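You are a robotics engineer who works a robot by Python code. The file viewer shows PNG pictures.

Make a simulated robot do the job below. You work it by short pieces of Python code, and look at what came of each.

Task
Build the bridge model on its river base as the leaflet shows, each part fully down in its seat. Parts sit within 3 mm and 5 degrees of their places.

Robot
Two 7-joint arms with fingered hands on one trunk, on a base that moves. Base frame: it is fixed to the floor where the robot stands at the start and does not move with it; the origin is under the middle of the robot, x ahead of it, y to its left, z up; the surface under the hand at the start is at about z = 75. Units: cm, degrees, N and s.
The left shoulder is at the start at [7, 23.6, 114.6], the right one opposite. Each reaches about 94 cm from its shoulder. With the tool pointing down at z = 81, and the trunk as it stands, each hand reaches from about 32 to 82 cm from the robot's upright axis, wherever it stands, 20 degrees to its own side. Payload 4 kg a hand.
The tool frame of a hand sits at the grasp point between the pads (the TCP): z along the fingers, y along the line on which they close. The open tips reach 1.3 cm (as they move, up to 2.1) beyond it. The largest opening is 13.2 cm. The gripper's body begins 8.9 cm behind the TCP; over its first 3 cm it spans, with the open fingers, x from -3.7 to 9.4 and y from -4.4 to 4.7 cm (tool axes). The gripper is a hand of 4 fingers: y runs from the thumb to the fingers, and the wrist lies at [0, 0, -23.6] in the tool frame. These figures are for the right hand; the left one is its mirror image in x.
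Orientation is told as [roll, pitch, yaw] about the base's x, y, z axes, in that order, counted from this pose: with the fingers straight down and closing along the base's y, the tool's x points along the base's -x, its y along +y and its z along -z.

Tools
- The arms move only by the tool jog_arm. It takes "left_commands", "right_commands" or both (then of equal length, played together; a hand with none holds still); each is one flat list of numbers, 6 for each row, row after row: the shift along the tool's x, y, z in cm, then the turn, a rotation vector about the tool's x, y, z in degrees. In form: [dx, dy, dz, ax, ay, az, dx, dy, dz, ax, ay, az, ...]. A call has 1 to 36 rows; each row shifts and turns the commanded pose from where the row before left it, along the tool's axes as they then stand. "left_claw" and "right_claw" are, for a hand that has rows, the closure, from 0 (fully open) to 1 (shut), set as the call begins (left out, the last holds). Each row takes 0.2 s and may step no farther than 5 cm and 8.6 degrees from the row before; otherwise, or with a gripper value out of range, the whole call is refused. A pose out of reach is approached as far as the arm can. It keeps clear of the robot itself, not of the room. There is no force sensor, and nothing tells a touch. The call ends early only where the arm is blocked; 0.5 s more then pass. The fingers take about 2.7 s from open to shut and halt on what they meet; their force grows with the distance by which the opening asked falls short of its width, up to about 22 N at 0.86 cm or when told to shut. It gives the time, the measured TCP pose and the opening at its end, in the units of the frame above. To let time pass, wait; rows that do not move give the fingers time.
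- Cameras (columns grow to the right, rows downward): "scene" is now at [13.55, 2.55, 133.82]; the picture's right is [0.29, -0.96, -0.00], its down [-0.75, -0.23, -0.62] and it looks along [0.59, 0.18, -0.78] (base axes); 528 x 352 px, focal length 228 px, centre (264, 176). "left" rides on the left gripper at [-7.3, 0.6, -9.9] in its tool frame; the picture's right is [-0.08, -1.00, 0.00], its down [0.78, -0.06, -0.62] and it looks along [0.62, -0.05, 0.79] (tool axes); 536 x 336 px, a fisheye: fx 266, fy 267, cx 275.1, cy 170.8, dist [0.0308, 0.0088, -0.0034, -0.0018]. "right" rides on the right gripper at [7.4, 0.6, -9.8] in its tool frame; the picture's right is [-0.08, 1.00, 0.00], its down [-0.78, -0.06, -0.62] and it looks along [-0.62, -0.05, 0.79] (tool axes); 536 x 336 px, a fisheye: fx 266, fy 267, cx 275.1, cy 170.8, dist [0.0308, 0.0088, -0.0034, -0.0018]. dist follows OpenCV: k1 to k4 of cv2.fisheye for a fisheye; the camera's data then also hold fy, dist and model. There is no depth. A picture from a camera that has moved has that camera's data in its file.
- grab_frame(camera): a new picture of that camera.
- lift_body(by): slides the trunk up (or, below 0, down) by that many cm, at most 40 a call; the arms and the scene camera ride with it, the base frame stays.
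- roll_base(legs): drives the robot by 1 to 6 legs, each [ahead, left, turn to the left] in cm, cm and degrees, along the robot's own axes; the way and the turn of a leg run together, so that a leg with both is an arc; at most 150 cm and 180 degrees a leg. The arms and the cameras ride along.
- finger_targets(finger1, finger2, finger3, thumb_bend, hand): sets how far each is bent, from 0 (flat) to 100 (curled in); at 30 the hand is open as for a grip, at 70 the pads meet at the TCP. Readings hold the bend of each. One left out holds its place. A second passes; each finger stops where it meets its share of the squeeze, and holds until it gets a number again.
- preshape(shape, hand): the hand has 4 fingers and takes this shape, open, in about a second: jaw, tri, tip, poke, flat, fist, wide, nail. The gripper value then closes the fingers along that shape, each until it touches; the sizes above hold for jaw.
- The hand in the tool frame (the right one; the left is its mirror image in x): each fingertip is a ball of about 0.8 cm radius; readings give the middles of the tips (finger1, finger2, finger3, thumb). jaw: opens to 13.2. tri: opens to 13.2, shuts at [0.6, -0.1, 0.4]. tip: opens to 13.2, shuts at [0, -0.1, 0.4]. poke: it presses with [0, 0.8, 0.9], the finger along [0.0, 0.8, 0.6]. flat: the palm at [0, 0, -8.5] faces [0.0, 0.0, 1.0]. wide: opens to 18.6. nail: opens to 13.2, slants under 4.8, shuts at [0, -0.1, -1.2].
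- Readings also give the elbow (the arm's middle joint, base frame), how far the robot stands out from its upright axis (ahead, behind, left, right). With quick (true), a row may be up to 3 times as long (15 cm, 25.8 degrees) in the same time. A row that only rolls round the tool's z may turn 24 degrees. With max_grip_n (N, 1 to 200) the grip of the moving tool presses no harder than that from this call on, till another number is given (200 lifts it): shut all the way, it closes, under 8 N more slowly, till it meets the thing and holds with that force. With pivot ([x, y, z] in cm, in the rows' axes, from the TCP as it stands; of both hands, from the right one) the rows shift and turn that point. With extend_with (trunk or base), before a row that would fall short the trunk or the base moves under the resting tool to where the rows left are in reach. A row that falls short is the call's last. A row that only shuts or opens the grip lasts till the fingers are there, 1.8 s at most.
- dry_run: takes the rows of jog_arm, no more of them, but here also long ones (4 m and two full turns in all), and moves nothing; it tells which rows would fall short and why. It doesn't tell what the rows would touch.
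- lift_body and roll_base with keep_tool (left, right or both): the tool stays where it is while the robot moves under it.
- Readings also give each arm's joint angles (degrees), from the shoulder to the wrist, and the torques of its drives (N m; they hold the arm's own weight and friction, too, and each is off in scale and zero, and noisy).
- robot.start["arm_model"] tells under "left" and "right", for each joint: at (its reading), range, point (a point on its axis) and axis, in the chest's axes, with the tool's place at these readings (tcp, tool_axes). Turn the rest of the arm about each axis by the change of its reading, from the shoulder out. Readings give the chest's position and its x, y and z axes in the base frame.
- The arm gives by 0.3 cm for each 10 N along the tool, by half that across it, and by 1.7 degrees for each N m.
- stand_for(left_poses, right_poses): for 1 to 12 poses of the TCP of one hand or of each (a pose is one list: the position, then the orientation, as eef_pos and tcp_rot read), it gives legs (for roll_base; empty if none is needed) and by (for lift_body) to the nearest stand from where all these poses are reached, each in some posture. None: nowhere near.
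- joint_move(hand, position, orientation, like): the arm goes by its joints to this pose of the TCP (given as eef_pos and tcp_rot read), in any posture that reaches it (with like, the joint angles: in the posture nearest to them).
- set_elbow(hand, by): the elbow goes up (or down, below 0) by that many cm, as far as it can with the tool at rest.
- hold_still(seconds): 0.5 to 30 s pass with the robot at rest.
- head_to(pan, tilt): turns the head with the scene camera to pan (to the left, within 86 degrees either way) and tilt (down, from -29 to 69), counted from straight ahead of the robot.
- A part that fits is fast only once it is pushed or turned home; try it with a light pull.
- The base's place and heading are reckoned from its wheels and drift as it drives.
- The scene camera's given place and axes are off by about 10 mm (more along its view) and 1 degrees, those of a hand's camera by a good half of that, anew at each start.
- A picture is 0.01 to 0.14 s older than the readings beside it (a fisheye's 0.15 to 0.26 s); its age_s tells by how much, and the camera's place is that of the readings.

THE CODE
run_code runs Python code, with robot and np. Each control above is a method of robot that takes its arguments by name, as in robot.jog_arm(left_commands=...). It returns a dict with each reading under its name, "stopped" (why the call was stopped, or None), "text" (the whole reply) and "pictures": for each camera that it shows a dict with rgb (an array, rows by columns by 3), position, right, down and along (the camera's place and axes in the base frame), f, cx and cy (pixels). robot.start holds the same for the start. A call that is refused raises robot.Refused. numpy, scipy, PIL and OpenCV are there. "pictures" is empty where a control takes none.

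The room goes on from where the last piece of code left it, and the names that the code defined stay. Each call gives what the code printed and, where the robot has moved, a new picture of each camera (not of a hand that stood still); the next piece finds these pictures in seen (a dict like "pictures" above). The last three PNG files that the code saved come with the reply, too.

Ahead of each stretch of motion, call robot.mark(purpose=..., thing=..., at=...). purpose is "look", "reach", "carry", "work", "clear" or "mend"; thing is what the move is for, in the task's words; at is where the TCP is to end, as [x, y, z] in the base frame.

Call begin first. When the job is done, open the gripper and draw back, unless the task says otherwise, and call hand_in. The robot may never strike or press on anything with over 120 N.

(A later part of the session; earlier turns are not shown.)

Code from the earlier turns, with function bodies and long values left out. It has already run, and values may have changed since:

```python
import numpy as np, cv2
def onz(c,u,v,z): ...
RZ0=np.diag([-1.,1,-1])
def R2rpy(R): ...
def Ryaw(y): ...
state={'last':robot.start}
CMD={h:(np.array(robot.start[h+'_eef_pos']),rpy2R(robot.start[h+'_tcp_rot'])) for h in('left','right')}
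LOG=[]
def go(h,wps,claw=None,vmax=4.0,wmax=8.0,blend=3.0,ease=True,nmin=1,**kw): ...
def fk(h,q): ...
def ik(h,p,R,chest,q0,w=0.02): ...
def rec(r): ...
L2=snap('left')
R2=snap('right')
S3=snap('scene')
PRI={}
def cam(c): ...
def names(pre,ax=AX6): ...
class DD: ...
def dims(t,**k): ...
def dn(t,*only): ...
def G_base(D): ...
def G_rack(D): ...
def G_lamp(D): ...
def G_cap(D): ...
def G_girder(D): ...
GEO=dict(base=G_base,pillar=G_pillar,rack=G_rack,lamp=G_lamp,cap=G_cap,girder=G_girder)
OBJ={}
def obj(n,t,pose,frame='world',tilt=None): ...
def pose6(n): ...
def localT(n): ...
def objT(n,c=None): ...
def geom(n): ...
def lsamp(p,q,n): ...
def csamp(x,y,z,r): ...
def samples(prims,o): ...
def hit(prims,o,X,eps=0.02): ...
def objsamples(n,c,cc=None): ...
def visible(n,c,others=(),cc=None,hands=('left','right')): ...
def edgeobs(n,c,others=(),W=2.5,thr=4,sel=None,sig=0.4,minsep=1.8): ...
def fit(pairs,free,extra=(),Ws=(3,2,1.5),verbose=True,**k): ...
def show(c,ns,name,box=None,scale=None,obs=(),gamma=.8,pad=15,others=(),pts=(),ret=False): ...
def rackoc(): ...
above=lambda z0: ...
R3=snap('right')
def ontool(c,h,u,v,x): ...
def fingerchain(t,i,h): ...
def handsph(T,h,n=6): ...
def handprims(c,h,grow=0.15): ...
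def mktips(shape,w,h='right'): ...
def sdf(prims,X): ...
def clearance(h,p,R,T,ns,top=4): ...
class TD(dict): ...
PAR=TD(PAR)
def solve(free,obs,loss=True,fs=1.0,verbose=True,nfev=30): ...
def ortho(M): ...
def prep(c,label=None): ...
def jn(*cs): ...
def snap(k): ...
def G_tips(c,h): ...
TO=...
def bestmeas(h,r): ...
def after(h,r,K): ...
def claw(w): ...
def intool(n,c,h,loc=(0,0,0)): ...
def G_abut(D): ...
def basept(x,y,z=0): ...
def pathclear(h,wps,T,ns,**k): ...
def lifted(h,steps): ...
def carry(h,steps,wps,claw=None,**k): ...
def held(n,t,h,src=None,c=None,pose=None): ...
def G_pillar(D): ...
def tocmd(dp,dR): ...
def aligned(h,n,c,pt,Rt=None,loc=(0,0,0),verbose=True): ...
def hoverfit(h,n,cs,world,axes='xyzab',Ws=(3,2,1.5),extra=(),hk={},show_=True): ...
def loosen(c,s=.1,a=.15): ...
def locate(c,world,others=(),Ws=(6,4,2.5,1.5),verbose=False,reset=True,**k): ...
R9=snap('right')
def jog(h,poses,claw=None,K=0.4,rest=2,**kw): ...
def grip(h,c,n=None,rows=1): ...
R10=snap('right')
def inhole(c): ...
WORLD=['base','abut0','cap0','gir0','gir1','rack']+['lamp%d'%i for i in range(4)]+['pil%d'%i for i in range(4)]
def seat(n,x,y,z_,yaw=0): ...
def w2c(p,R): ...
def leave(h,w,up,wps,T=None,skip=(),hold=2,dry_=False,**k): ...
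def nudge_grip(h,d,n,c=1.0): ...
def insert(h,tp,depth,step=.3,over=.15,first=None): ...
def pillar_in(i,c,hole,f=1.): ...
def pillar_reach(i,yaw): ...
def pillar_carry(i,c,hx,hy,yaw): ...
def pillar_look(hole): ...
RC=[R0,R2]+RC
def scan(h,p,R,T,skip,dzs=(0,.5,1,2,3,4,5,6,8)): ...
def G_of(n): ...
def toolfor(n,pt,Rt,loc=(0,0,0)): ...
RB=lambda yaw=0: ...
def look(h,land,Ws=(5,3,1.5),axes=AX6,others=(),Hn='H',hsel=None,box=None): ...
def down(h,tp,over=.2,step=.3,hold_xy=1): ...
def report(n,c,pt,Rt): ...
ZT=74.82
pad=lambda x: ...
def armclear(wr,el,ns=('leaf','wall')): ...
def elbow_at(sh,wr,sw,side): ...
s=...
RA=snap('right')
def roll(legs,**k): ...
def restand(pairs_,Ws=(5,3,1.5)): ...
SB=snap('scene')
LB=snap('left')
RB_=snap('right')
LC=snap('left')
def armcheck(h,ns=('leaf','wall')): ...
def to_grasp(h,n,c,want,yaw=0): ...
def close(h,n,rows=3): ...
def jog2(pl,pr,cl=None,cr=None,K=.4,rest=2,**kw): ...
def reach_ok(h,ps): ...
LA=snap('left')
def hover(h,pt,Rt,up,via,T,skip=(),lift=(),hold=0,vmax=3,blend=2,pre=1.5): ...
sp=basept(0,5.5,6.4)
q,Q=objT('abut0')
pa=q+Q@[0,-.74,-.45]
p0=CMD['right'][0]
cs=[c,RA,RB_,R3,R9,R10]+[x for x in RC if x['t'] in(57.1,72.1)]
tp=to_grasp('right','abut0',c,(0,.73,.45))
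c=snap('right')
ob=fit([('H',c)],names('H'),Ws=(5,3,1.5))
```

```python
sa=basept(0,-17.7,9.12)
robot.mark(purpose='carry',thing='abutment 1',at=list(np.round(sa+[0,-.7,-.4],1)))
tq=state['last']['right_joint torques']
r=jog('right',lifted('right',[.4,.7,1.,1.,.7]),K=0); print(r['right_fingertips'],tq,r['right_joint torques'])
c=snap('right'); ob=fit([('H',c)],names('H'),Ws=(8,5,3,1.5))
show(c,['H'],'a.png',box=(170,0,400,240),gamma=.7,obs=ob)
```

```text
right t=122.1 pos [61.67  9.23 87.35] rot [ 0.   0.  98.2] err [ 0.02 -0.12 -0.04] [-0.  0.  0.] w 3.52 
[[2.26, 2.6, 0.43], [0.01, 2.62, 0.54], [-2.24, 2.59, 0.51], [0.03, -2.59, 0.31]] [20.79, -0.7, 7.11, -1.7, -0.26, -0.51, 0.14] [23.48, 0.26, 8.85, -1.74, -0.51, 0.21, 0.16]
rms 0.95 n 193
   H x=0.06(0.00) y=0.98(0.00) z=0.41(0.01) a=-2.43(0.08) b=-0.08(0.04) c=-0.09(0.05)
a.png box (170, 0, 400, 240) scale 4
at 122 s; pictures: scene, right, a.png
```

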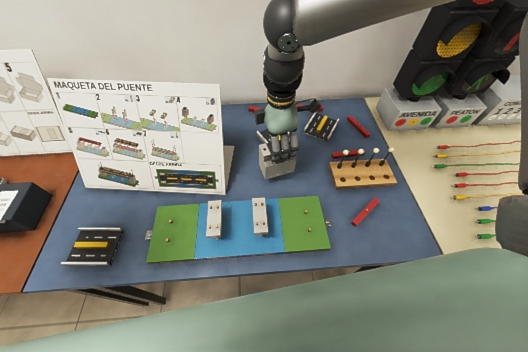

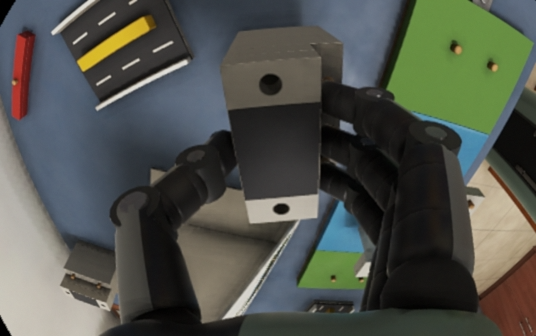

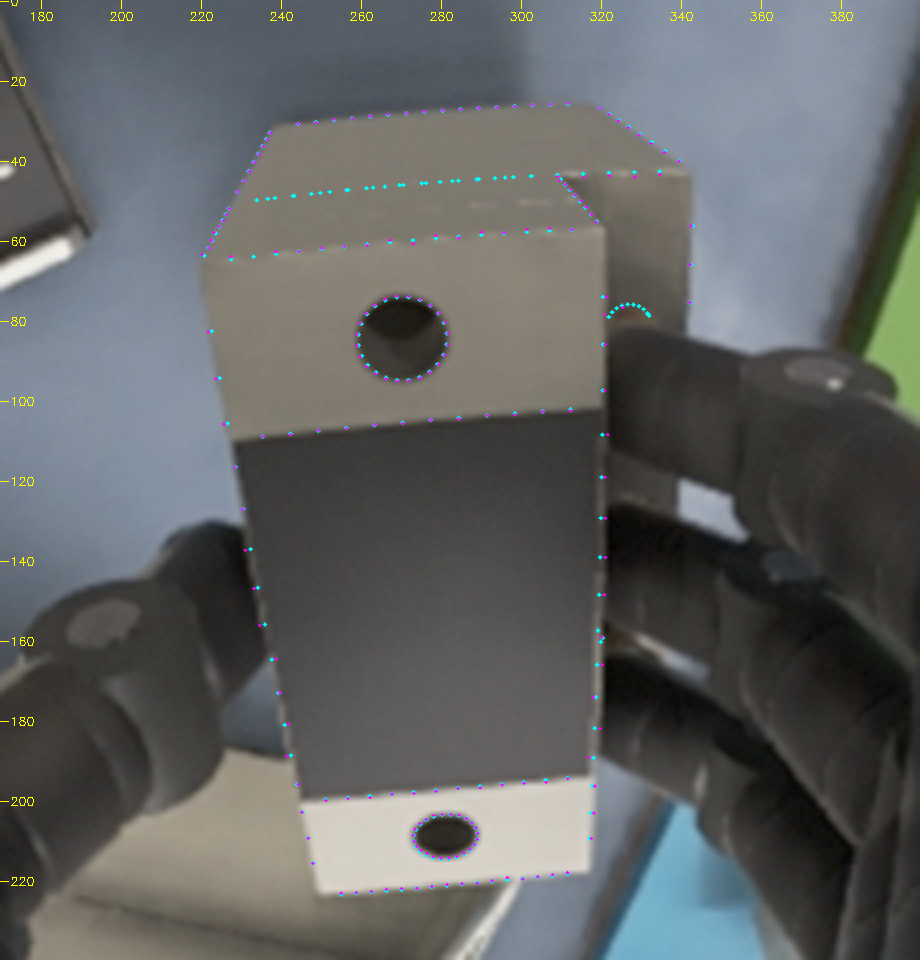

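```python
WORLD.remove('abut0')
for k,v in dict(W=9,L=5.6,e=1.7,py=2.0,hx=3.5,hy=-.87,hr=.44,rx=2.6).items(): PAR['D_abut.'+k]=v
r=hover('right',sa,RB(),1.35,[w2c([55,5,88.6],Ryaw(55))],mktips('jaw',3.6),vmax=2.2,pre=1.3)
c=look('right',['base','capR','capL','gir0','rack'])
tp=aligned('right','H',c,basept(0,-17.7,0),RB(),(0,0,-9.12))
l=snap('left'); s=snap('scene'); locate(s,['base','rack','capL'],['H']+WORLD,Ws=(2,1.5)); show(s,['H','base'],'b.png',others=WORLD,box=(270,170,350,260))
```

```text
17 rows; clearance [('capR', (7.75, 10)), ('base', (8.12, 16)), ('pil0', (9.44, 11)), ('pil1', (9.51, 16)), ('leaf', (9.68, 0))]
right hand would fall short: row 16 (row 16: joint 4 at its end (1 is at the shoulder); short by 0.4 cm and 1.0 degrees; the last pose is in reach with the trunk moved by 5.0 cm; with extend_with the robot looks for a place from which the rows are in reach)
right fingertips at the last pose, as now bent (base frame): [[41.8, 6.6, 86.2], [44.1, 6.3, 86.2], [46.4, 6.1, 86.2], [43.6, 1.2, 86.2]]
Traceback (most recent call last):
  File "code68", line 4, in <module>
    r=hover('right',sa,RB(),1.35,[w2c([55,5,88.6],Ryaw(55))],mktips('jaw',3.6),vmax=2.2,pre=1.3)
  File "code63", line 5, in hover
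    assert reach_ok(h,ps)
           ~~~~~~~~^^^^^^
AssertionError
at 122 s; pictures: scene
```

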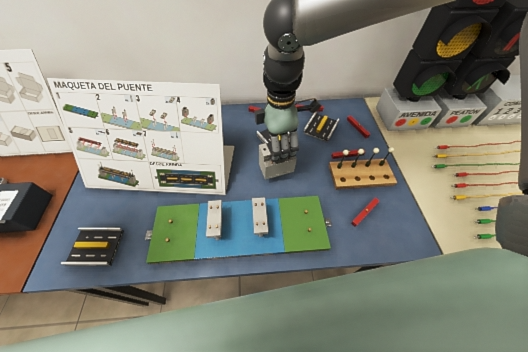

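```python
def trunk(by,keep=None):
    r=robot.lift_body(by=by,**({'keep_tool':keep} if keep else {})); rec(r); print(r['stopped'],r['chest position'])
    for h in CMD: CMD[h]=bestmeas(h,r); print(h,np.round(CMD[h][0],2),np.round(R2rpy(CMD[h][1]),1))
    return r
r=trunk(9,'right')
r=hover('right',sa,RB(),1.35,[w2c([55,5,88.6],Ryaw(55))],mktips('jaw',3.6),vmax=2.2,pre=1.3); print(r['right_joint angles'])
c=look('right',['base','capR','capL','gir0','rack'])
tp=aligned('right','H',c,basept(0,-17.7,0),RB(),(0,0,-9.12))
s=snap('scene'); locate(s,['base','rack','capL'],['H']+WORLD,Ws=(2,1.5)); show(s,['H','base'],'b.png',others=WORLD,box=(260,170,350,260))
```

```text
None [10.37, 21.55, 123.48]
left [ 44.15  61.92 114.64] [ 0.1  0.1 84.7]
right [61.64  9.16 87.21] [ 0.   0.  98.2]
17 rows; clearance [('capR', (7.74, 10)), ('base', (8.12, 16)), ('pil0', (9.44, 11)), ('pil1', (9.51, 16)), ('leaf', (9.83, 0))]
17 rows; clearance [('capR', (7.74, 10)), ('base', (8.12, 16)), ('pil0', (9.44, 11)), ('pil1', (9.51, 16)), ('leaf', (9.83, 0))]
right t=128.2 pos [43.97  3.78 86.78] rot [ 2.3  0.2 -5.9] err [ 0.15 -0.09  0.13] [-0.1  0.1  0.2] w 3.45 
[105.5, 42.2, -121.6, 139.2, -65.1, -8.1, 97.9]
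locate right [-0.14  0.03 -0.08  0.03 -0.28  0.04] rms 0.94 [69, 142, 34, 68, 35]
rms 1.02 n 209
   H x=0.09(0.00) y=0.89(0.00) z=0.35(0.01) a=-1.38(0.09) b=-0.60(0.04) c=-0.12(0.06)
a.png box (0, 0, 536, 336) scale 3
part off target by [0.16 0.02 1.33] turn needed [-0.9  0.8 -0.2]
locate scene [-0.03  0.15  0.01 -0.03  0.02  0.01] rms 0.82 [98, 29, 44]
b.png box (260, 170, 350, 260) scale 10
at 128 s; pictures: scene, right, left, a.png, b.png
```

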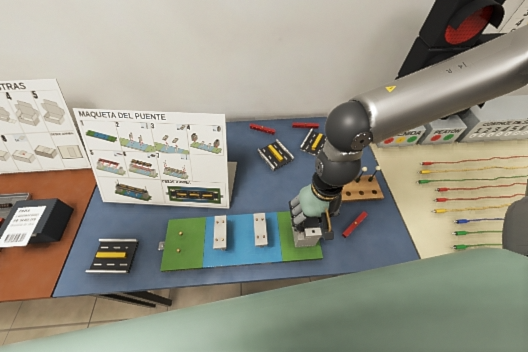

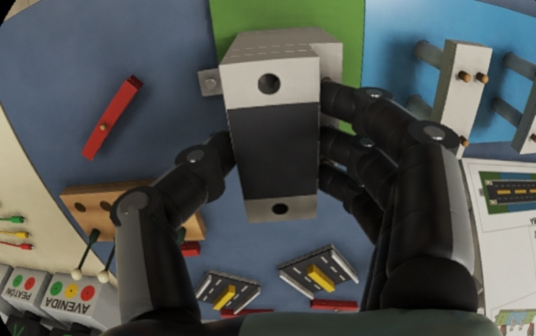

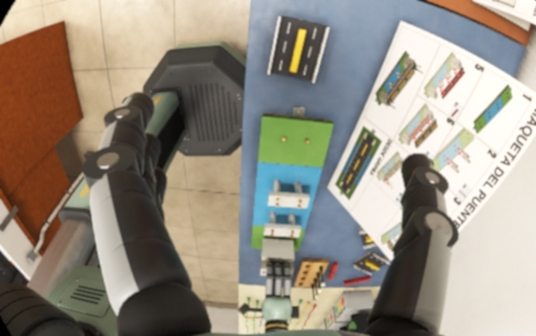

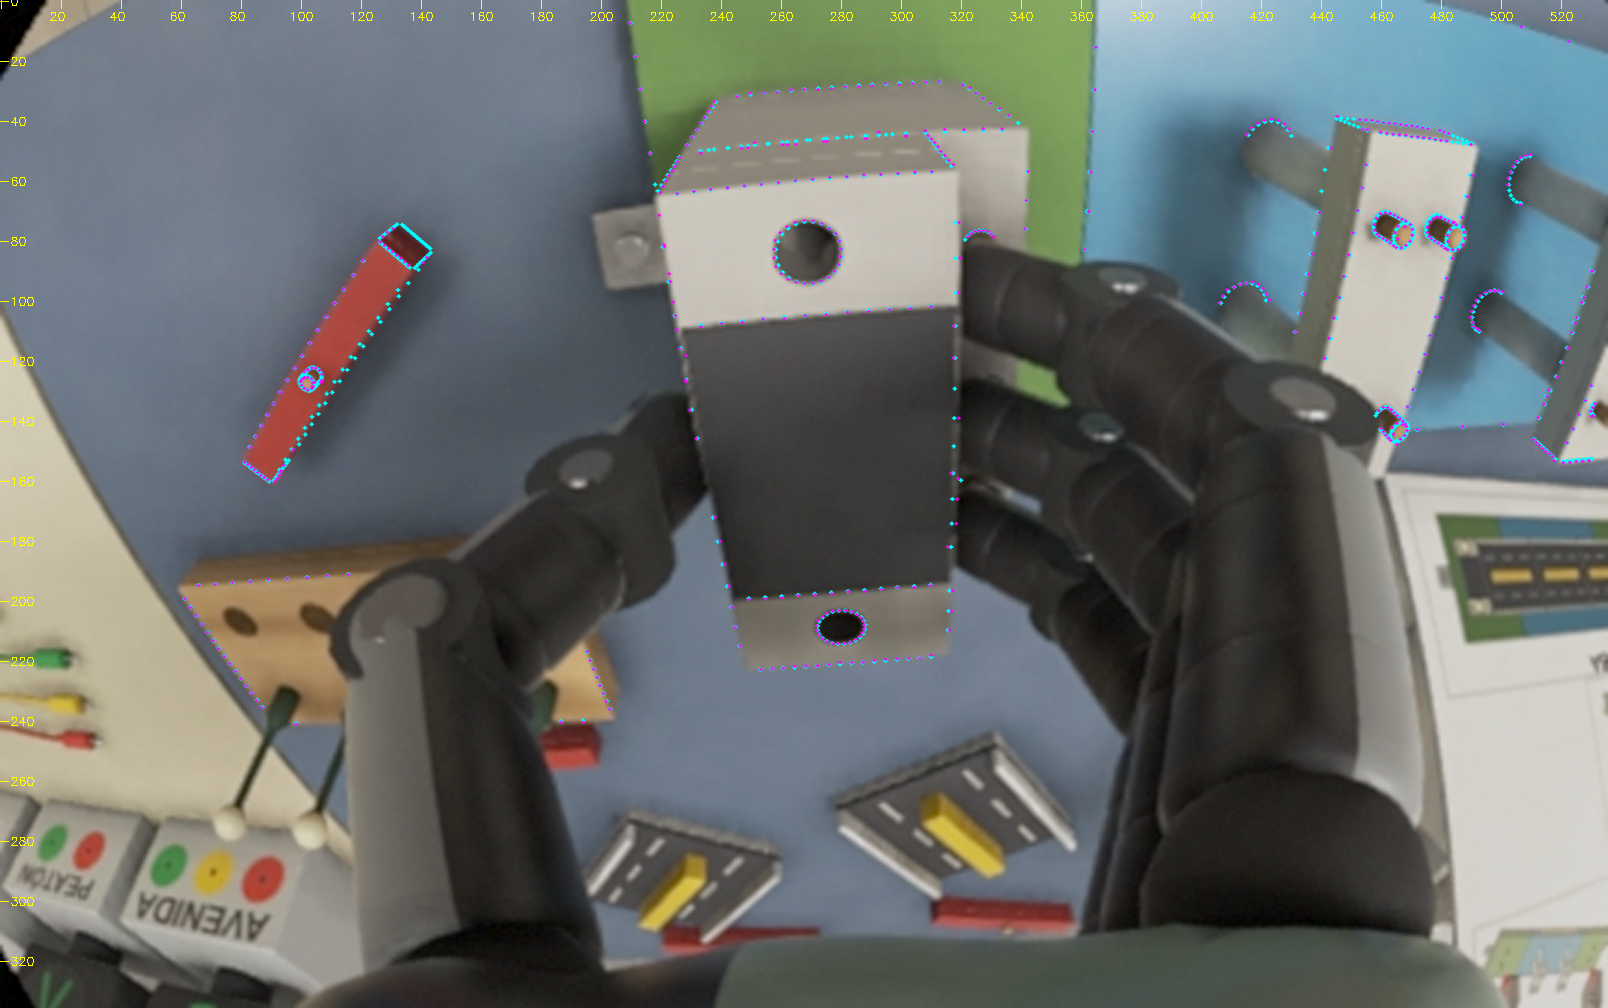

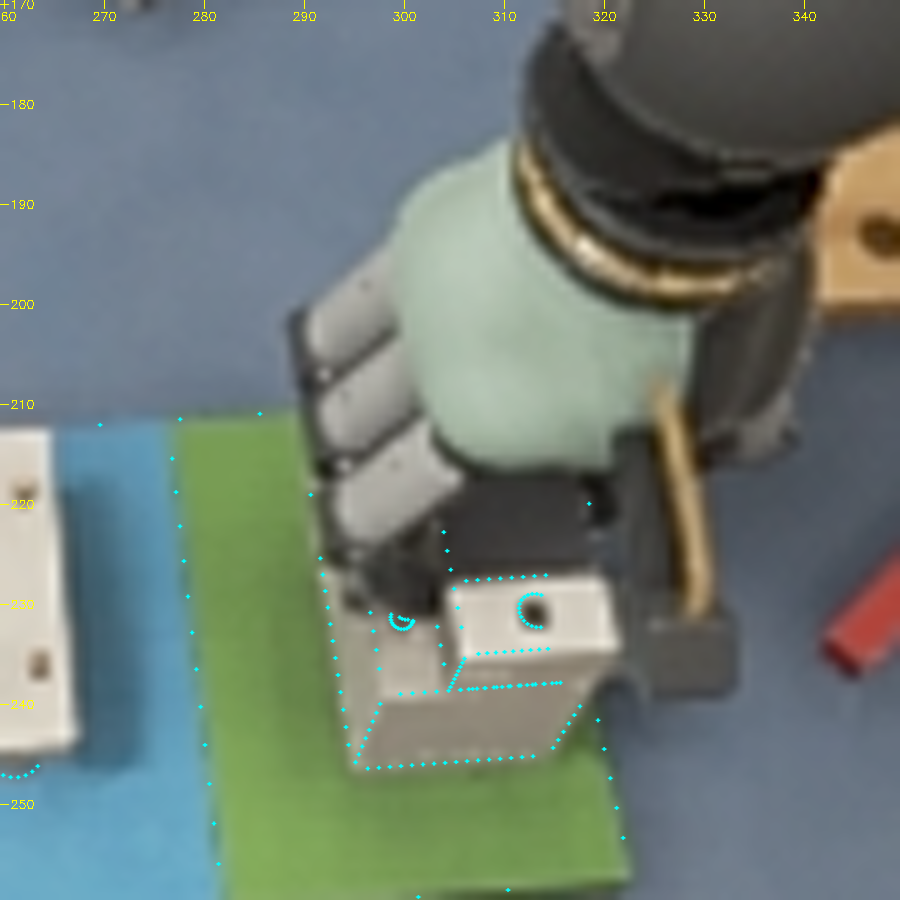

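```python
robot.mark(purpose='work',thing='abutment 1',at=list(np.round(tp[0],1)))
r=down('right',tp,over=.15,step=.25,hold_xy=2); print(r['right_fingertips'])
c=look('right',['base','capR','capL','gir0','rack'],Ws=(8,5,3,1.5))
report('H',c,sa,RB())
```

```text
right t=130.2 pos [43.92  3.87 85.42] rot [ 1.4  0.6 -6.2] err [ 0.09 -0.08  0.18] [-0.  -0.2  0. ] w 3.45 
[[2.26, 2.6, 0.43], [0.06, 2.53, 0.54], [-2.28, 2.46, 0.49], [0.03, -2.59, 0.31]]
locate right [-0.12  0.   -0.07  0.07 -0.26 -0.  ] rms 1.00 [66, 150, 11, 66, 36]
rms 1.04 n 198
   H x=0.09(0.00) y=0.87(0.00) z=0.35(0.01) a=-1.06(0.09) b=-0.69(0.05) c=-0.14(0.06)
a.png box (0, 0, 536, 336) scale 3
OFF (base axes) [ 0.01 -0.05 -0.05] angles [ 0.4 -0.3 -0.1]
at 130 s; pictures: scene, right, a.png
```

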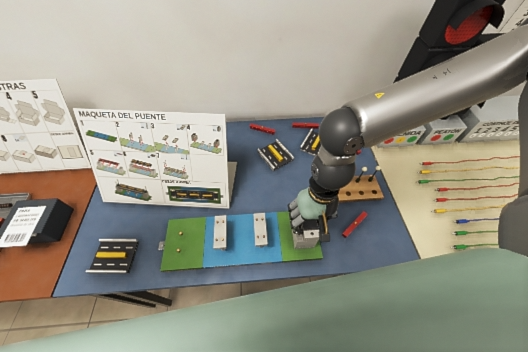

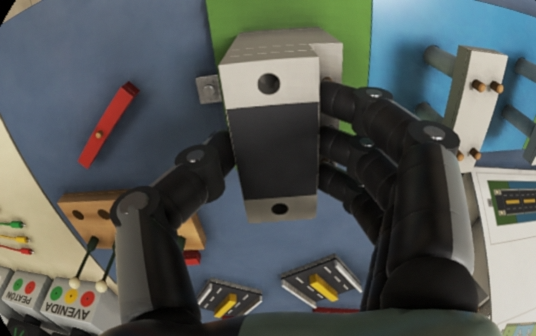

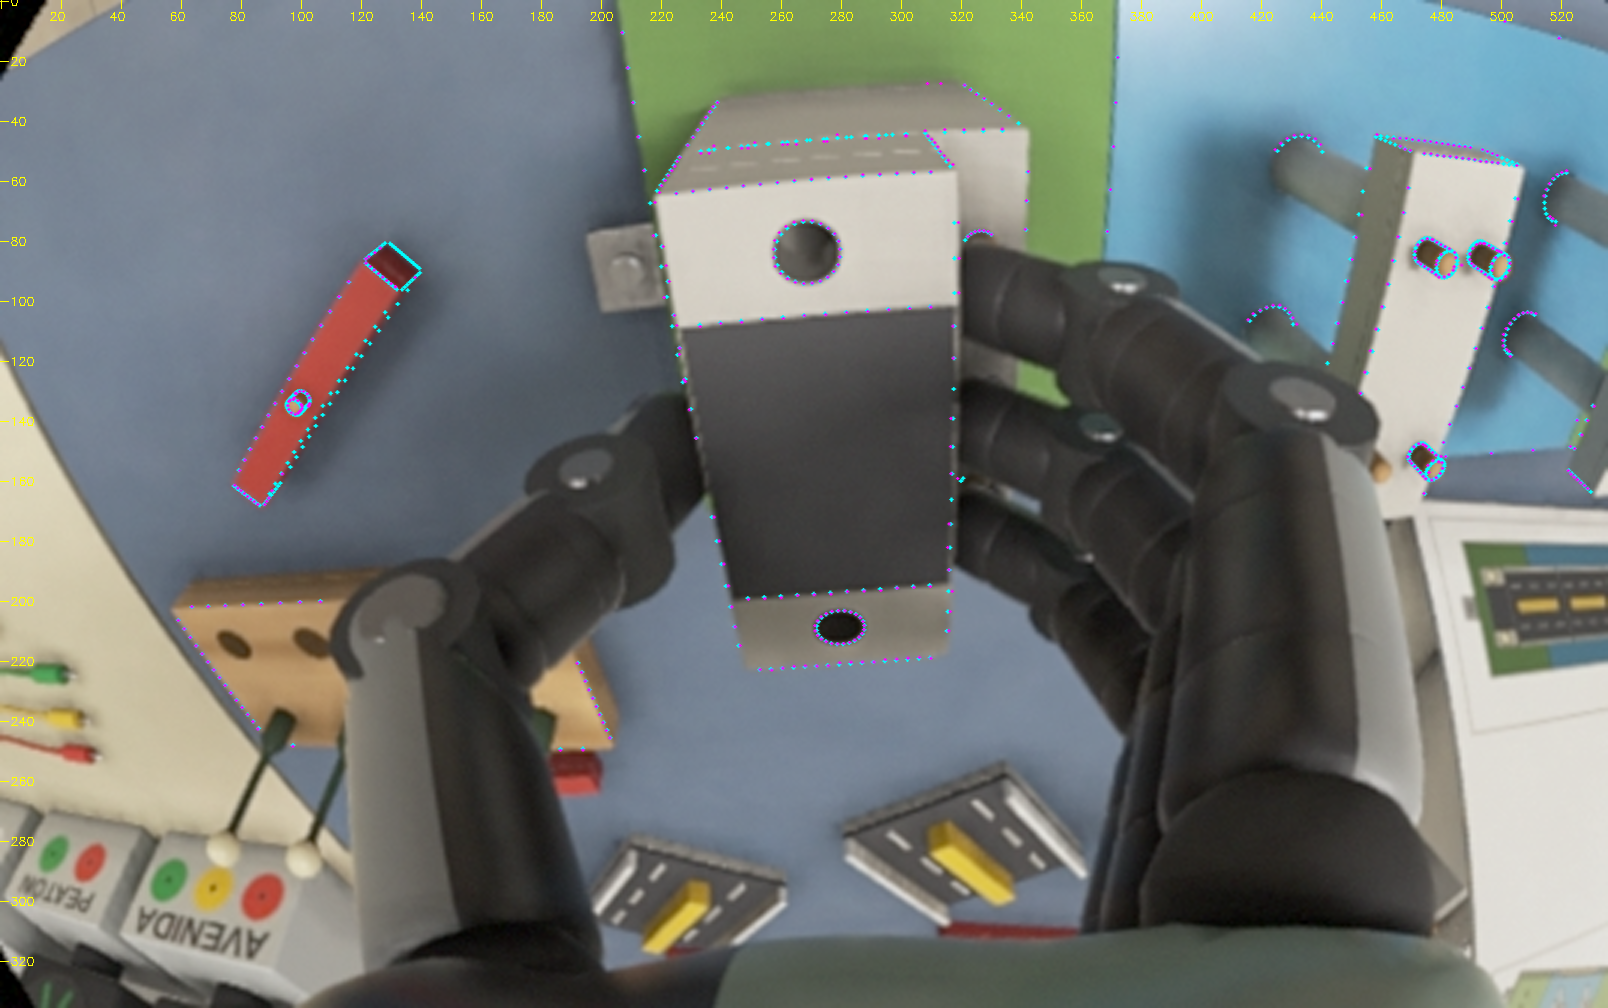

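```python
OBJ['abutR']=('abut','world'); seat('abutR',0,-17.7,9.1); WORLD.append('abutR')
p0=CMD['right'][0]
robot.mark(purpose='clear',thing='abutment 1',at=[65,-6,94])
r=leave('right',5.4,[1.2,1.8],[(p0+[4,-1,6],Ryaw(5)),w2c([65,-6,94],Ryaw(70))],mktips('jaw',5.4),hold=3,vmax=3,blend=1.5)
RD=snap('right'); SD=snap('scene'); LD=snap('left')
s=state['last']; ch=np.array(s['chest position']); ql=np.array(s['left_joint angles']); print(ql,s['left_elbow'])
for tgt,yaw in(([52,52,112],150),([50,58,114],120)):
    q,e,pts=ik('left',np.array(tgt),Ryaw(yaw),ch,np.array([135,35,-120,110,-75,35,20.])); print(tgt,np.round(q),round(e,2),np.round(pts[3]))
    for a in np.linspace(0,1,7):
        p,R,pts=fk('left',ql*(1-a)+q*a); print('   ',np.round(p+ch),np.round(R[:,2],2),np.round(pts[3]+ch))
for tgt,yaw,bx,tz in(([91.9,42.6,83.5],165,26,0),([91.9,42.6,83.5],165,26,9),([91.9,42.6,83.5],165,28,9),([92.5,53.4,76.4],140,28,0),([92.5,53.4,76.4],140,28,9),([47.9,40.8,85.4],174,10,9),([49.6,33.2,84.6],84,10,9),([49.6,33.2,84.6],264,10,9)):
    q,e,pts=ik('left',np.array(tgt),Ryaw(yaw),np.array([bx+.3,21.6,114.5+tz]),np.array([110,25,-125,80,-62,25,20.])); print(tgt,bx,tz,np.round(q),round(e,2),np.round(pts[3]),armclear(pts[5],pts[3]))
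```

```text
17 rows; clearance [('abutR', (1.74, 4)), ('lamp0', (8.44, 11)), ('capR', (8.51, 4)), ('base', (9.82, 4)), ('pil1', (9.89, 4))]
right t=135.3 pos [65.04 -6.01 94.14] rot [ 0.1 -0.1 69.9] err [0.07 0.06 0.14] [ 0.1  0.1 -0.1] w 5.46 
[ 12.8 134.4   3.9 128.8 -72.1  44.4 -52.8] [14.89, 70.09, 147.98]
[52, 52, 112] [ 151.   53. -129.  122.  -84.   35.   29.] 0.0 [ 30.  71. 143.]
    [ 44.  62. 115.] [ 0. -0. -1.] [ 15.  70. 148.]
    [ 43.  63. 112.] [ 0.12 -0.27 -0.96] [ 10.  76. 139.]
    [ 45.  59. 109.] [ 0.14 -0.49 -0.86] [ 11.  79. 130.]
    [ 47.  53. 107.] [ 0.06 -0.6  -0.8 ] [ 18.  80. 125.]
    [ 49.  47. 107.] [-0.05 -0.55 -0.84] [ 26.  79. 126.]
    [ 50.  47. 108.] [-0.08 -0.33 -0.94] [ 31.  76. 133.]
    [ 52.  52. 112.] [-0.  0. -1.] [ 30.  71. 143.]
[50, 58, 114] [ 167.   54. -147.  121.  -84.   38.  -13.] 0.05 [ 24.  72. 144.]
    [ 44.  62. 115.] [ 0. -0. -1.] [ 15.  70. 148.]
    [ 42.  64. 112.] [ 0.13 -0.28 -0.95] [  9.  76. 139.]
    [ 44.  60. 109.] [ 0.15 -0.52 -0.84] [ 10.  79. 129.]
    [ 47.  53. 107.] [ 0.05 -0.63 -0.78] [ 17.  80. 125.]
    [ 48.  49. 108.] [-0.07 -0.55 -0.83] [ 25.  79. 127.]
    [ 50.  50. 109.] [-0.08 -0.31 -0.95] [ 28.  76. 135.]
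    [ 50.  58. 114.] [ 0.  0. -1.] [ 24.  72. 144.]
[91.9, 42.6, 83.5] 26 0 [ 106.   18. -127.   64.  -67.   27.   32.] 0.0 [ 66.  54. 122.] {'leaf': 7.5, 'wall': 2.4}
[91.9, 42.6, 83.5] 26 9 [  97.   17. -128.   60.  -61.   23.   32.] 0.0 [ 67.  53. 126.] {'leaf': 8.6, 'wall': 2.4}
[91.9, 42.6, 83.5] 28 9 [  98.   20. -127.   67.  -61.   19.   35.] 0.0 [ 68.  55. 126.] {'leaf': 8.8, 'wall': 2.4}
[92.5, 53.4, 76.4] 28 0 [ 103.   27. -137.   67.  -56.   26.    2.] 0.0 [ 66.  59. 120.] {'leaf': 1.9, 'wall': 3.0}
[92.5, 53.4, 76.4] 28 9 [  92.   24. -138.   58.  -48.   25.    3.] 0.0 [ 68.  57. 123.] {'leaf': 3.0, 'wall': 3.0}
[47.9, 40.8, 85.4] 10 9 [ 107.   40. -127.  130.  -62.   -5.   79.] 0.0 [ 45.  65. 130.] {'leaf': 21.9, 'wall': 45.9}
[49.6, 33.2, 84.6] 10 9 [ 108.   23. -128.  123.  -55.   -2.   -2.] 0.0 [ 49.  56. 132.] {'leaf': 18.4, 'wall': 43.4}
[49.6, 33.2, 84.6] 10 9 [ 83.  32. -97. 121. -84. -10. 172.] 0.09 [ 48.  61. 119.] {'leaf': 18.4, 'wall': 43.3}
at 135 s; pictures: scene, right
```

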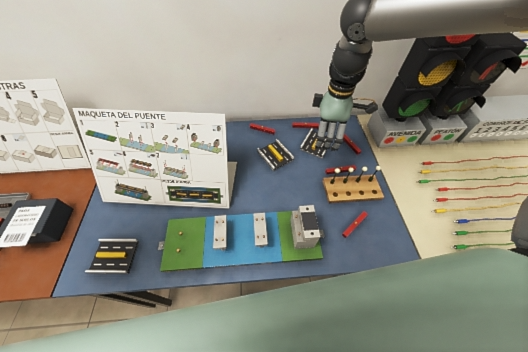

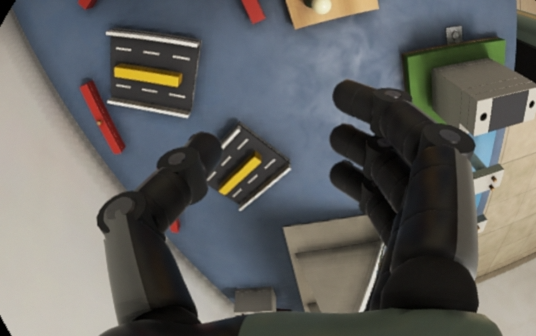

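```python
robot.mark(purpose='reach',thing='abutment 2',at=[91.9,42.6,83.5])
q,e,pts=ik('left',np.array([53,50,110]),Ryaw(160),ch,np.array([135,35,-120,110,-75,35,20.])); print(np.round(q),e)
r=robot.joint_move(hand='left',position=[53,50,110],orientation=[0,0,160],like=[float(x) for x in q]); rec(r); print(r['text'])
CMD['left']=bestmeas('left',r)
```

```text
[ 143.   52. -123.  122.  -84.   31.   42.] 0.0004762218087254676
Traceback (most recent call last):
  File "code72", line 4, in <module>
    r=robot.joint_move(hand='left',position=[53,50,110],orientation=[0,0,160],like=[float(x) for x in q]); rec(r); print(r['text'])
Refused: it found no way there; nothing moved
at 135 s; pictures: scene
```

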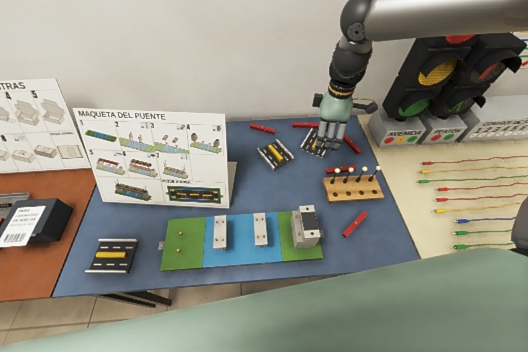

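```python
for tgt,yaw in(([52,48,103],160),([52,52,100],150),([55,45,106],160),([50,50,98],160)):
    q,e,pts=ik('left',np.array(tgt),Ryaw(yaw),ch,np.array([125,40,-128,120,-68,15,40.]))
    P_=np.array([fk('left',ql*(1-a)+q*a)[0]+ch for a in np.linspace(0,1,21)]); A,B=P_[0],P_[-1]; u=(B-A)/np.linalg.norm(B-A); t=np.clip((P_-A)@u,0,np.linalg.norm(B-A))
    print(tgt,np.round(q),round(e,2),'sink',round(min(A[2],B[2])-P_[:,2].min(),1),'dev',np.round(np.linalg.norm(P_-A-t[:,None]*u,axis=1).max(),1),'xmax',P_[:,0].max().round())
```

```text
[52, 48, 103] [ 136.   51. -126.  128.  -75.   23.   51.] 0.0 sink 1.2 dev 5.4 xmax 52.0
[52, 52, 100] [ 135.   57. -131.  127.  -75.   18.   34.] 0.0 sink 1.1 dev 5.7 xmax 52.0
[55, 45, 106] [ 135.   44. -123.  121.  -75.   27.   51.] 0.0 sink 1.7 dev 5.5 xmax 55.0
[50, 50, 98] [ 132.   56. -130.  132.  -73.   14.   50.] 0.0 sink 0.6 dev 5.3 xmax 50.0
at 135 s; pictures: none, as the robot has not moved
```

```python
q,e,pts=ik('left',np.array([55,45,106]),Ryaw(160),ch,np.array([125,40,-128,120,-68,15,40.]))
r=robot.joint_move(hand='left',position=[55,45,106],orientation=[0,0,160],like=[float(x) for x in q]); rec(r); print(r['text'])
CMD['left']=bestmeas('left',r)
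```

```text
Traceback (most recent call last):
  File "code74", line 3, in <module>
    r=robot.joint_move(hand='left',position=[55,45,106],orientation=[0,0,160],like=[float(x) for x in q]); rec(r); print(r['text'])
Refused: it found no way there; nothing moved
at 135 s; pictures: scene
```

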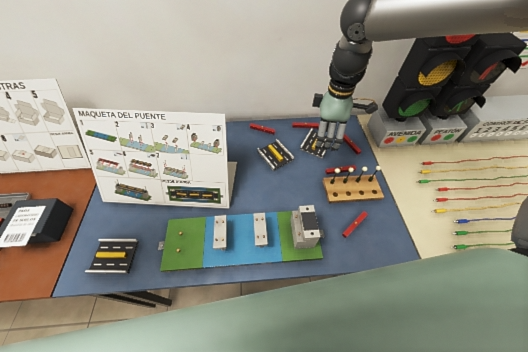

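```python
done=False
for tgt,yaw in(([55,45,106],120),([50,52,104],120),([50,50,98],160),([45,60,104],100),([42,62,100],100),([44,62,108],85)):
    q,e,pts=ik('left',np.array(tgt),Ryaw(yaw),ch,np.array([125,45,-128,120,-70,15,0.]))
    try:
        r=robot.joint_move(hand='left',position=tgt,orientation=[0,0,yaw],like=[float(x) for x in q]); done=True; print(tgt,yaw,'moved'); break
    except robot.Refused as ex: print(tgt,yaw,np.round(q),ex)
if done:
    rec(r); print(r['text']); CMD['left']=bestmeas('left',r)
```

```text
[55, 45, 106] 120 [ 134.   45. -121.  121.  -76.   27.   11.] it found no way there; nothing moved
[50, 52, 104] 120 moved
clock: 140.5
left_eef_pos: [50.0, 51.93, 104.06]
left_tcp_rot: [0.3, 0.1, 120.1]
left_width: 13.19
left_shape: jaw
left_bend: [30.0, 30.0, 30.0, 30.0]
left_fingertips: [[-2.31, 7.4, 0.5], [0.01, 7.45, 0.41], [2.31, 7.38, 0.55], [0.03, -7.56, 0.44]]
left_joint angles: [139.6, 60.3, -125.3, 130.8, -82.2, 23.3, 4.9]
left_joint torques: [11.97, -8.78, 6.85, -3.27, -0.1, -0.01, 0.11]
left_elbow: [31.02, 74.05, 137.42]
right_eef_pos: [64.96, -5.95, 94.19]
right_tcp_rot: [0.1, -0.1, 69.8]
right_width: 5.46
right_shape: jaw
right_bend: [53.0, 54.0, 53.0, 53.0]
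right_fingertips: [[2.35, 3.46, 0.46], [-0.01, 3.45, 0.59], [-2.25, 3.65, 0.49], [0.09, -3.65, 0.38]]
right_joint angles: [117.8, 40.2, -128.8, 99.4, -66.9, 17.4, -14.2]
right_joint torques: [20.99, -3.47, 7.85, -1.35, -0.42, 0.17, 0.21]
right_elbow: [43.1, -22.49, 134.86]
trunk travel left (down, up): [-71.5, 22.5]
robot x, y, heading: [10.15, 21.56, -0.0]
stands out: [62.1, 28.8, 60.2, 52.5]
chest position: [10.49, 21.56, 123.43]
chest axes: [[1.0, 0.0, -0.0032], [0.0, 1.0, -0.0003], [0.0032, 0.0003, 1.0]]
head pan, tilt: [-10.0, 56.1]
at 140 s; pictures: scene, left
```

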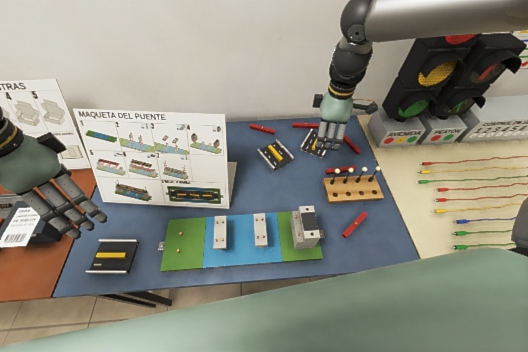

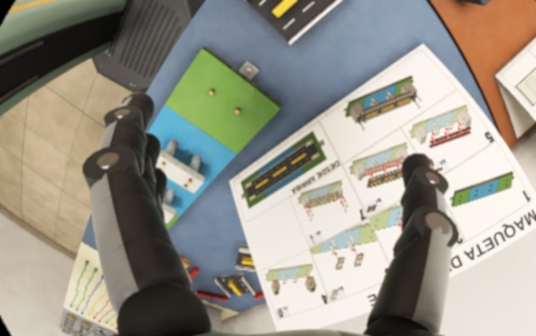

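```python
LE=snap('left')
def G_deck(D):
    p=[('box',(-D.W/2,-D.L/2,-D.H),(D.W/2,D.L/2,0)),('box',(-D.dw/2,-D.dl/2,0),(D.dw/2,D.dl/2,D.dh))]
    p+=[('box',(-D.W/2,-D.L/2,0),(-D.W/2+D.kw,D.L/2,D.kh)),('box',(D.W/2-D.kw,-D.L/2,0),(D.W/2,D.L/2,D.kh))]
    return p
GEO['deck']=G_deck; dims('deck',W=(9,.4),L=(10.8,.4),H=(1.1,.3),dw=(1.2,.3),dl=(7.8,.6),dh=(1.5,.5),kw=(.5,.2),kh=(.8,.4))
def from2(c,a,b,z_):
    A,B=onz(cam(c),*a,z_),onz(cam(c),*b,z_); return [*((A+B)/2),0,0,np.degrees(np.arctan2(*(B-A)[1::-1]))-90],np.linalg.norm(A-B)
locate(RD,['abutR','base','foot','rack','gir1'],WORLD,sel=above(75.2)); locate(SD,['base','rack','capL','capR','gir0'],WORLD,Ws=(2,1.5))
for n,c_,a,b,z_ in(('gir2',R2,(211.5,150),(238,197),76.42),('gir3',R2,(280.5,217),(331,222.5),76.42),('gir4',RB_,(181,3),(142,90),76.42),('deck0',RD,(115.5,73),(181,80),77.4),('deck1',RD,(221,191),(257,158),77.4),('deck2',L2,(305.5,41),(292,98),77.4)):
    p,Ln=from2(c_,a,b,z_); 
    if n.startswith('deck'): p[2]=ZT+1.1
    obj(n,'girder' if n[0]=='g' else 'deck',p); print(n,np.round(p,1),round(Ln,1)); WORLD.append(n)
show(RD,['deck0','deck1','gir3'],'a.png');show(R2,['deck0','gir2','gir3','gir4'],'b.png');show(L2,['deck2'],'c.png')
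```

```text
locate right [-0.   -0.17  0.04  0.3  -0.08  0.08] rms 1.08 [164, 19, 28, 18, 14]
locate scene [-0.03  0.06  0.02  0.02  0.01  0.02] rms 0.76 [99, 61, 43, 81, 55]
gir2 [ 75.5 -23.6  76.4   0.    0.  -76. ] 11.0
gir3 [ 88.3  -9.6  76.4   0.    0.  -15. ] 10.7
gir4 [ 90.    8.5  76.4   0.    0.  -30.2] 10.7
deck0 [ 78.3 -10.8  75.9   0.    0.   53.8] 8.1
deck1 [  75.7    6.    75.9    0.     0.  -247.8] 7.8
deck2 [  47.6   59.1   75.9    0.     0.  -190.1] 8.1
a.png box (67, 14, 305, 223) scale 4
b.png box (193, 129, 405, 239) scale 6
c.png box (243, 6, 355, 125) scale 8
at 140 s; pictures: a.png, b.png, c.png
```

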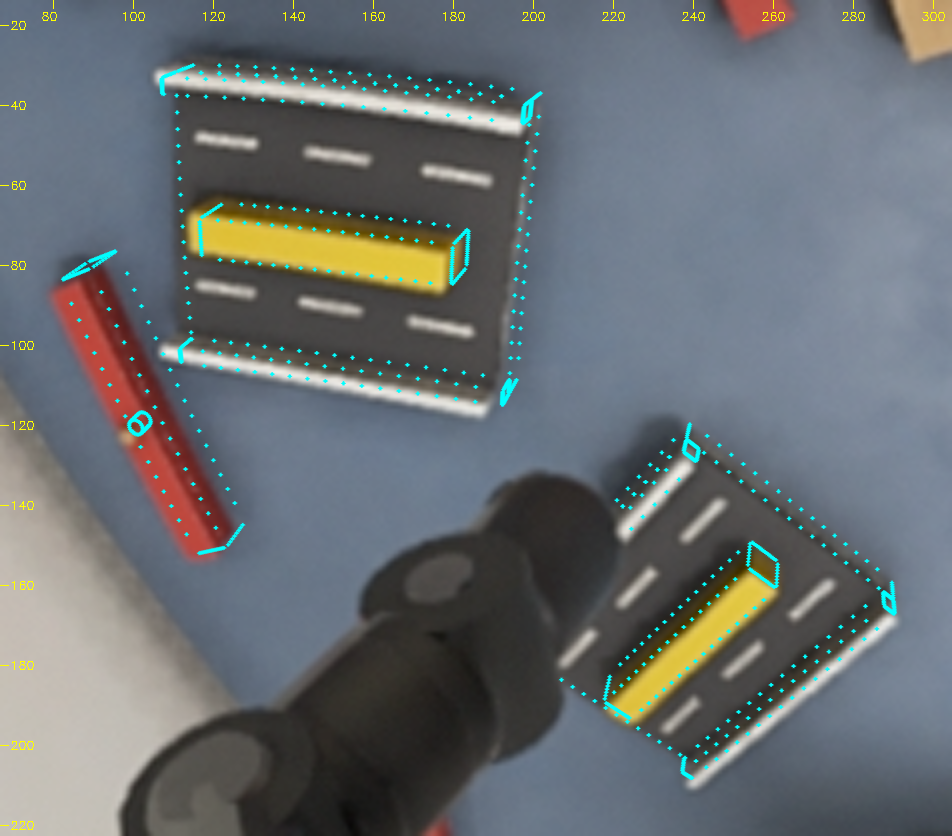

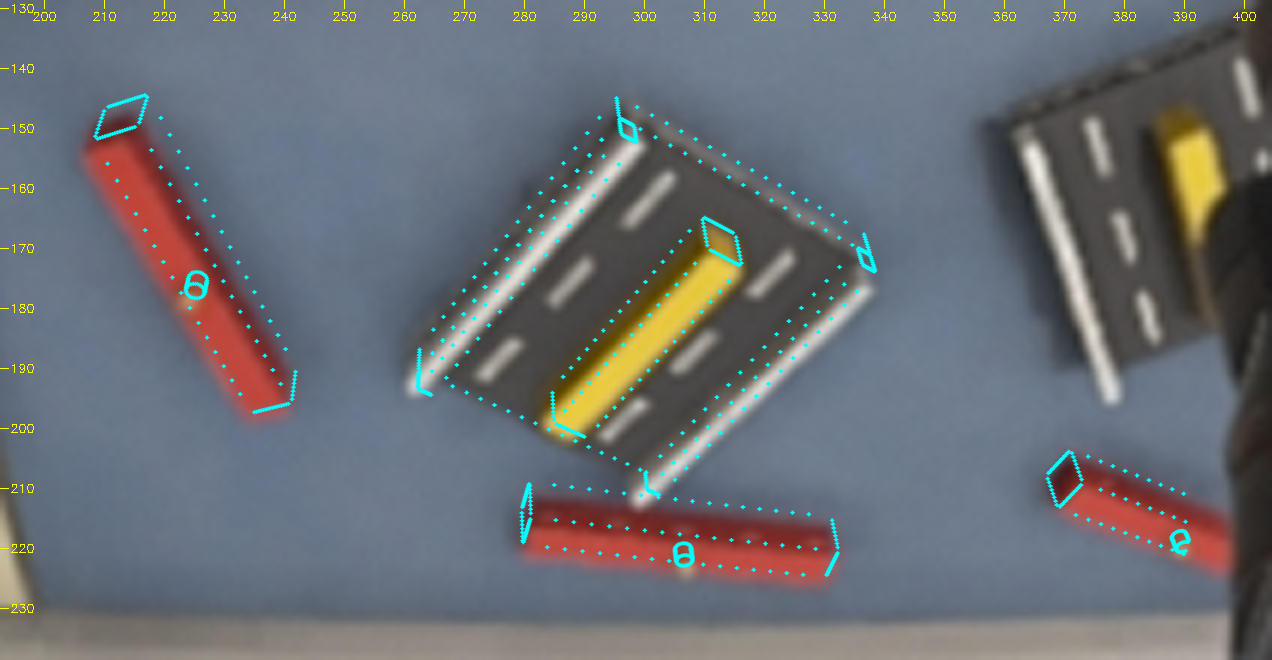

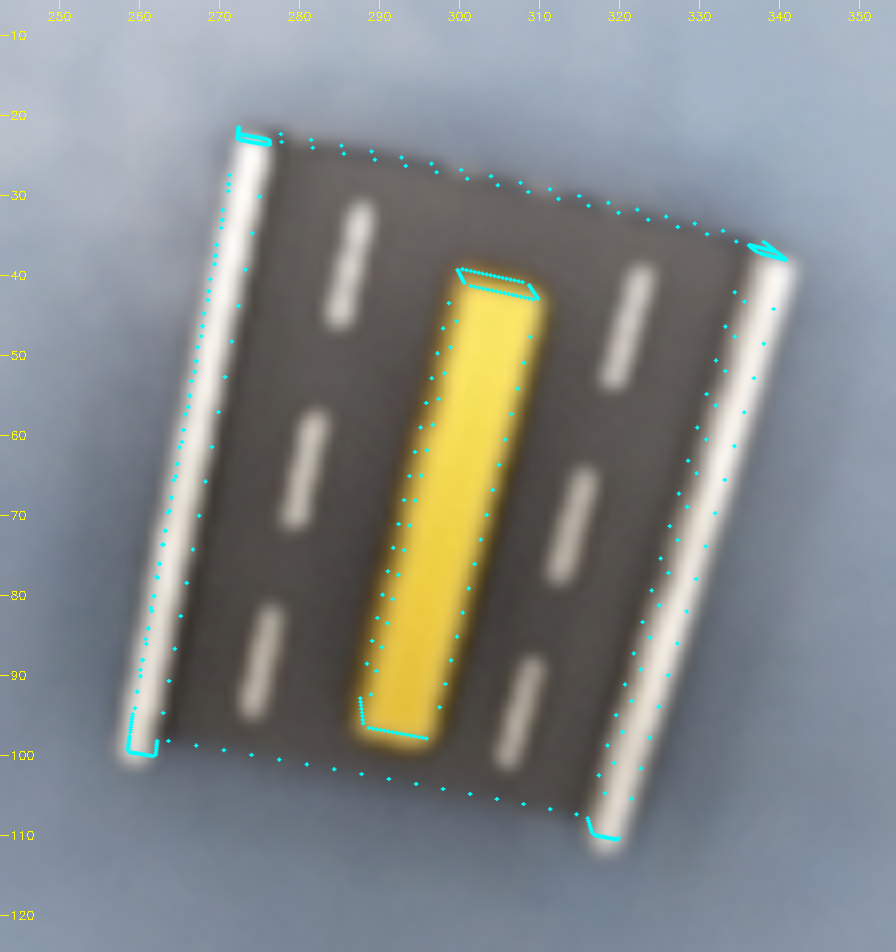

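```python
PAR['D_deck.kh']=1.3;PAR['D_deck.dh']=1.7;PAR['D_deck.dl']=8;PRI['D_deck.kh']=(1.3,.4)
PAR['gir2.x']+=.3;PAR['gir2.y']-=.2;PAR['gir3.x']+=.4;PAR['deck0.x']+=.1;PAR['deck0.y']+=.1
for n in('deck0','deck1','deck2'): PRI[n+'.z']=(ZT+1.1,.1)
for n in('gir2','gir3','gir4'): PRI[n+'.z']=(ZT+1.6,.05)
LS=[x for x in LOG if x['name']=='left' and 'jit' in x and x['t'] in(91.4,)]+[L2,LB,LC,LA,LD,LE]
sel=dict(sel=above(75.3))
pairs=[(n,x,WORLD+(['abut0'] if x is not RD else []),sel) for n in('deck0','deck1','gir2','gir3','gir4') for x in(R2,RD,RA,RB_,SD,SB,S3,LC)]+[('deck2',x,WORLD,sel) for x in LS+[S3,SD]]+[('base',x,WORLD,sel) for x in LS+[RD,RA,RB_,R2]]+[('abutR',RD,WORLD,sel),('abut0',RA,WORLD,sel),('abut0',RB_,WORLD,sel),('abut1',LC,WORLD,sel),('cap1',LC,WORLD,sel),('gir5',LC,WORLD,sel),('capL',LE,WORLD,sel),('capL',LD,WORLD,sel),('abutR',LD,WORLD,sel)]
fr=dn('deck','W','L','dw','dl','dh','kw','kh')+[k for n in('deck0','deck1','deck2','gir2','gir3','gir4') for k in names(n,'xyzc')]+jn(*LS,RD,RA,RB_)+names('cam_left')
ob=fit(pairs,fr,[TO[1]],Ws=(3,2,1.5))
show(RD,['deck0','deck1','gir3'],'a.png',obs=ob);show(RA,['deck1','gir4'],'b.png',obs=ob);show(LE,['base','capL','deck2'],'c.png',obs=ob)
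```

```text
rms 0.87 n 5381
   D_deck W=9.05(0.01) L=10.89(0.01) dw=1.21(0.01) dl=7.96(0.01) dh=1.43(0.01) kw=0.46(0.00) kh=0.93(0.01)
   deck0 x=78.36(0.01) y=-10.95(0.01) z=76.00(0.02) c=50.79(0.07)
   deck1 x=75.64(0.01) y=6.13(0.01) z=76.02(0.01) c=-247.30(0.05)
   deck2 x=47.57(0.01) y=59.11(0.01) z=76.09(0.01) c=-190.83(0.05)
   gir2 x=75.95(0.03) y=-23.92(0.02) z=76.33(0.04) c=-74.25(0.20)
   gir3 x=88.91(0.03) y=-9.53(0.01) z=76.32(0.03) c=-13.91(0.20)
   gir4 x=90.19(0.02) y=8.44(0.01) z=76.39(0.02) c=-30.97(0.11)
   cam_left x=-0.72(0.03) y=-0.02(0.03) z=-0.61(0.03) a=-0.19(0.05) b=0.71(0.06) c=-0.53(0.05)
a.png box (64, 12, 305, 225) scale 4
b.png box (24, 0, 222, 115) scale 7
c.png box (143, 0, 350, 232) scale 4
at 140 s; pictures: a.png, b.png, c.png
```

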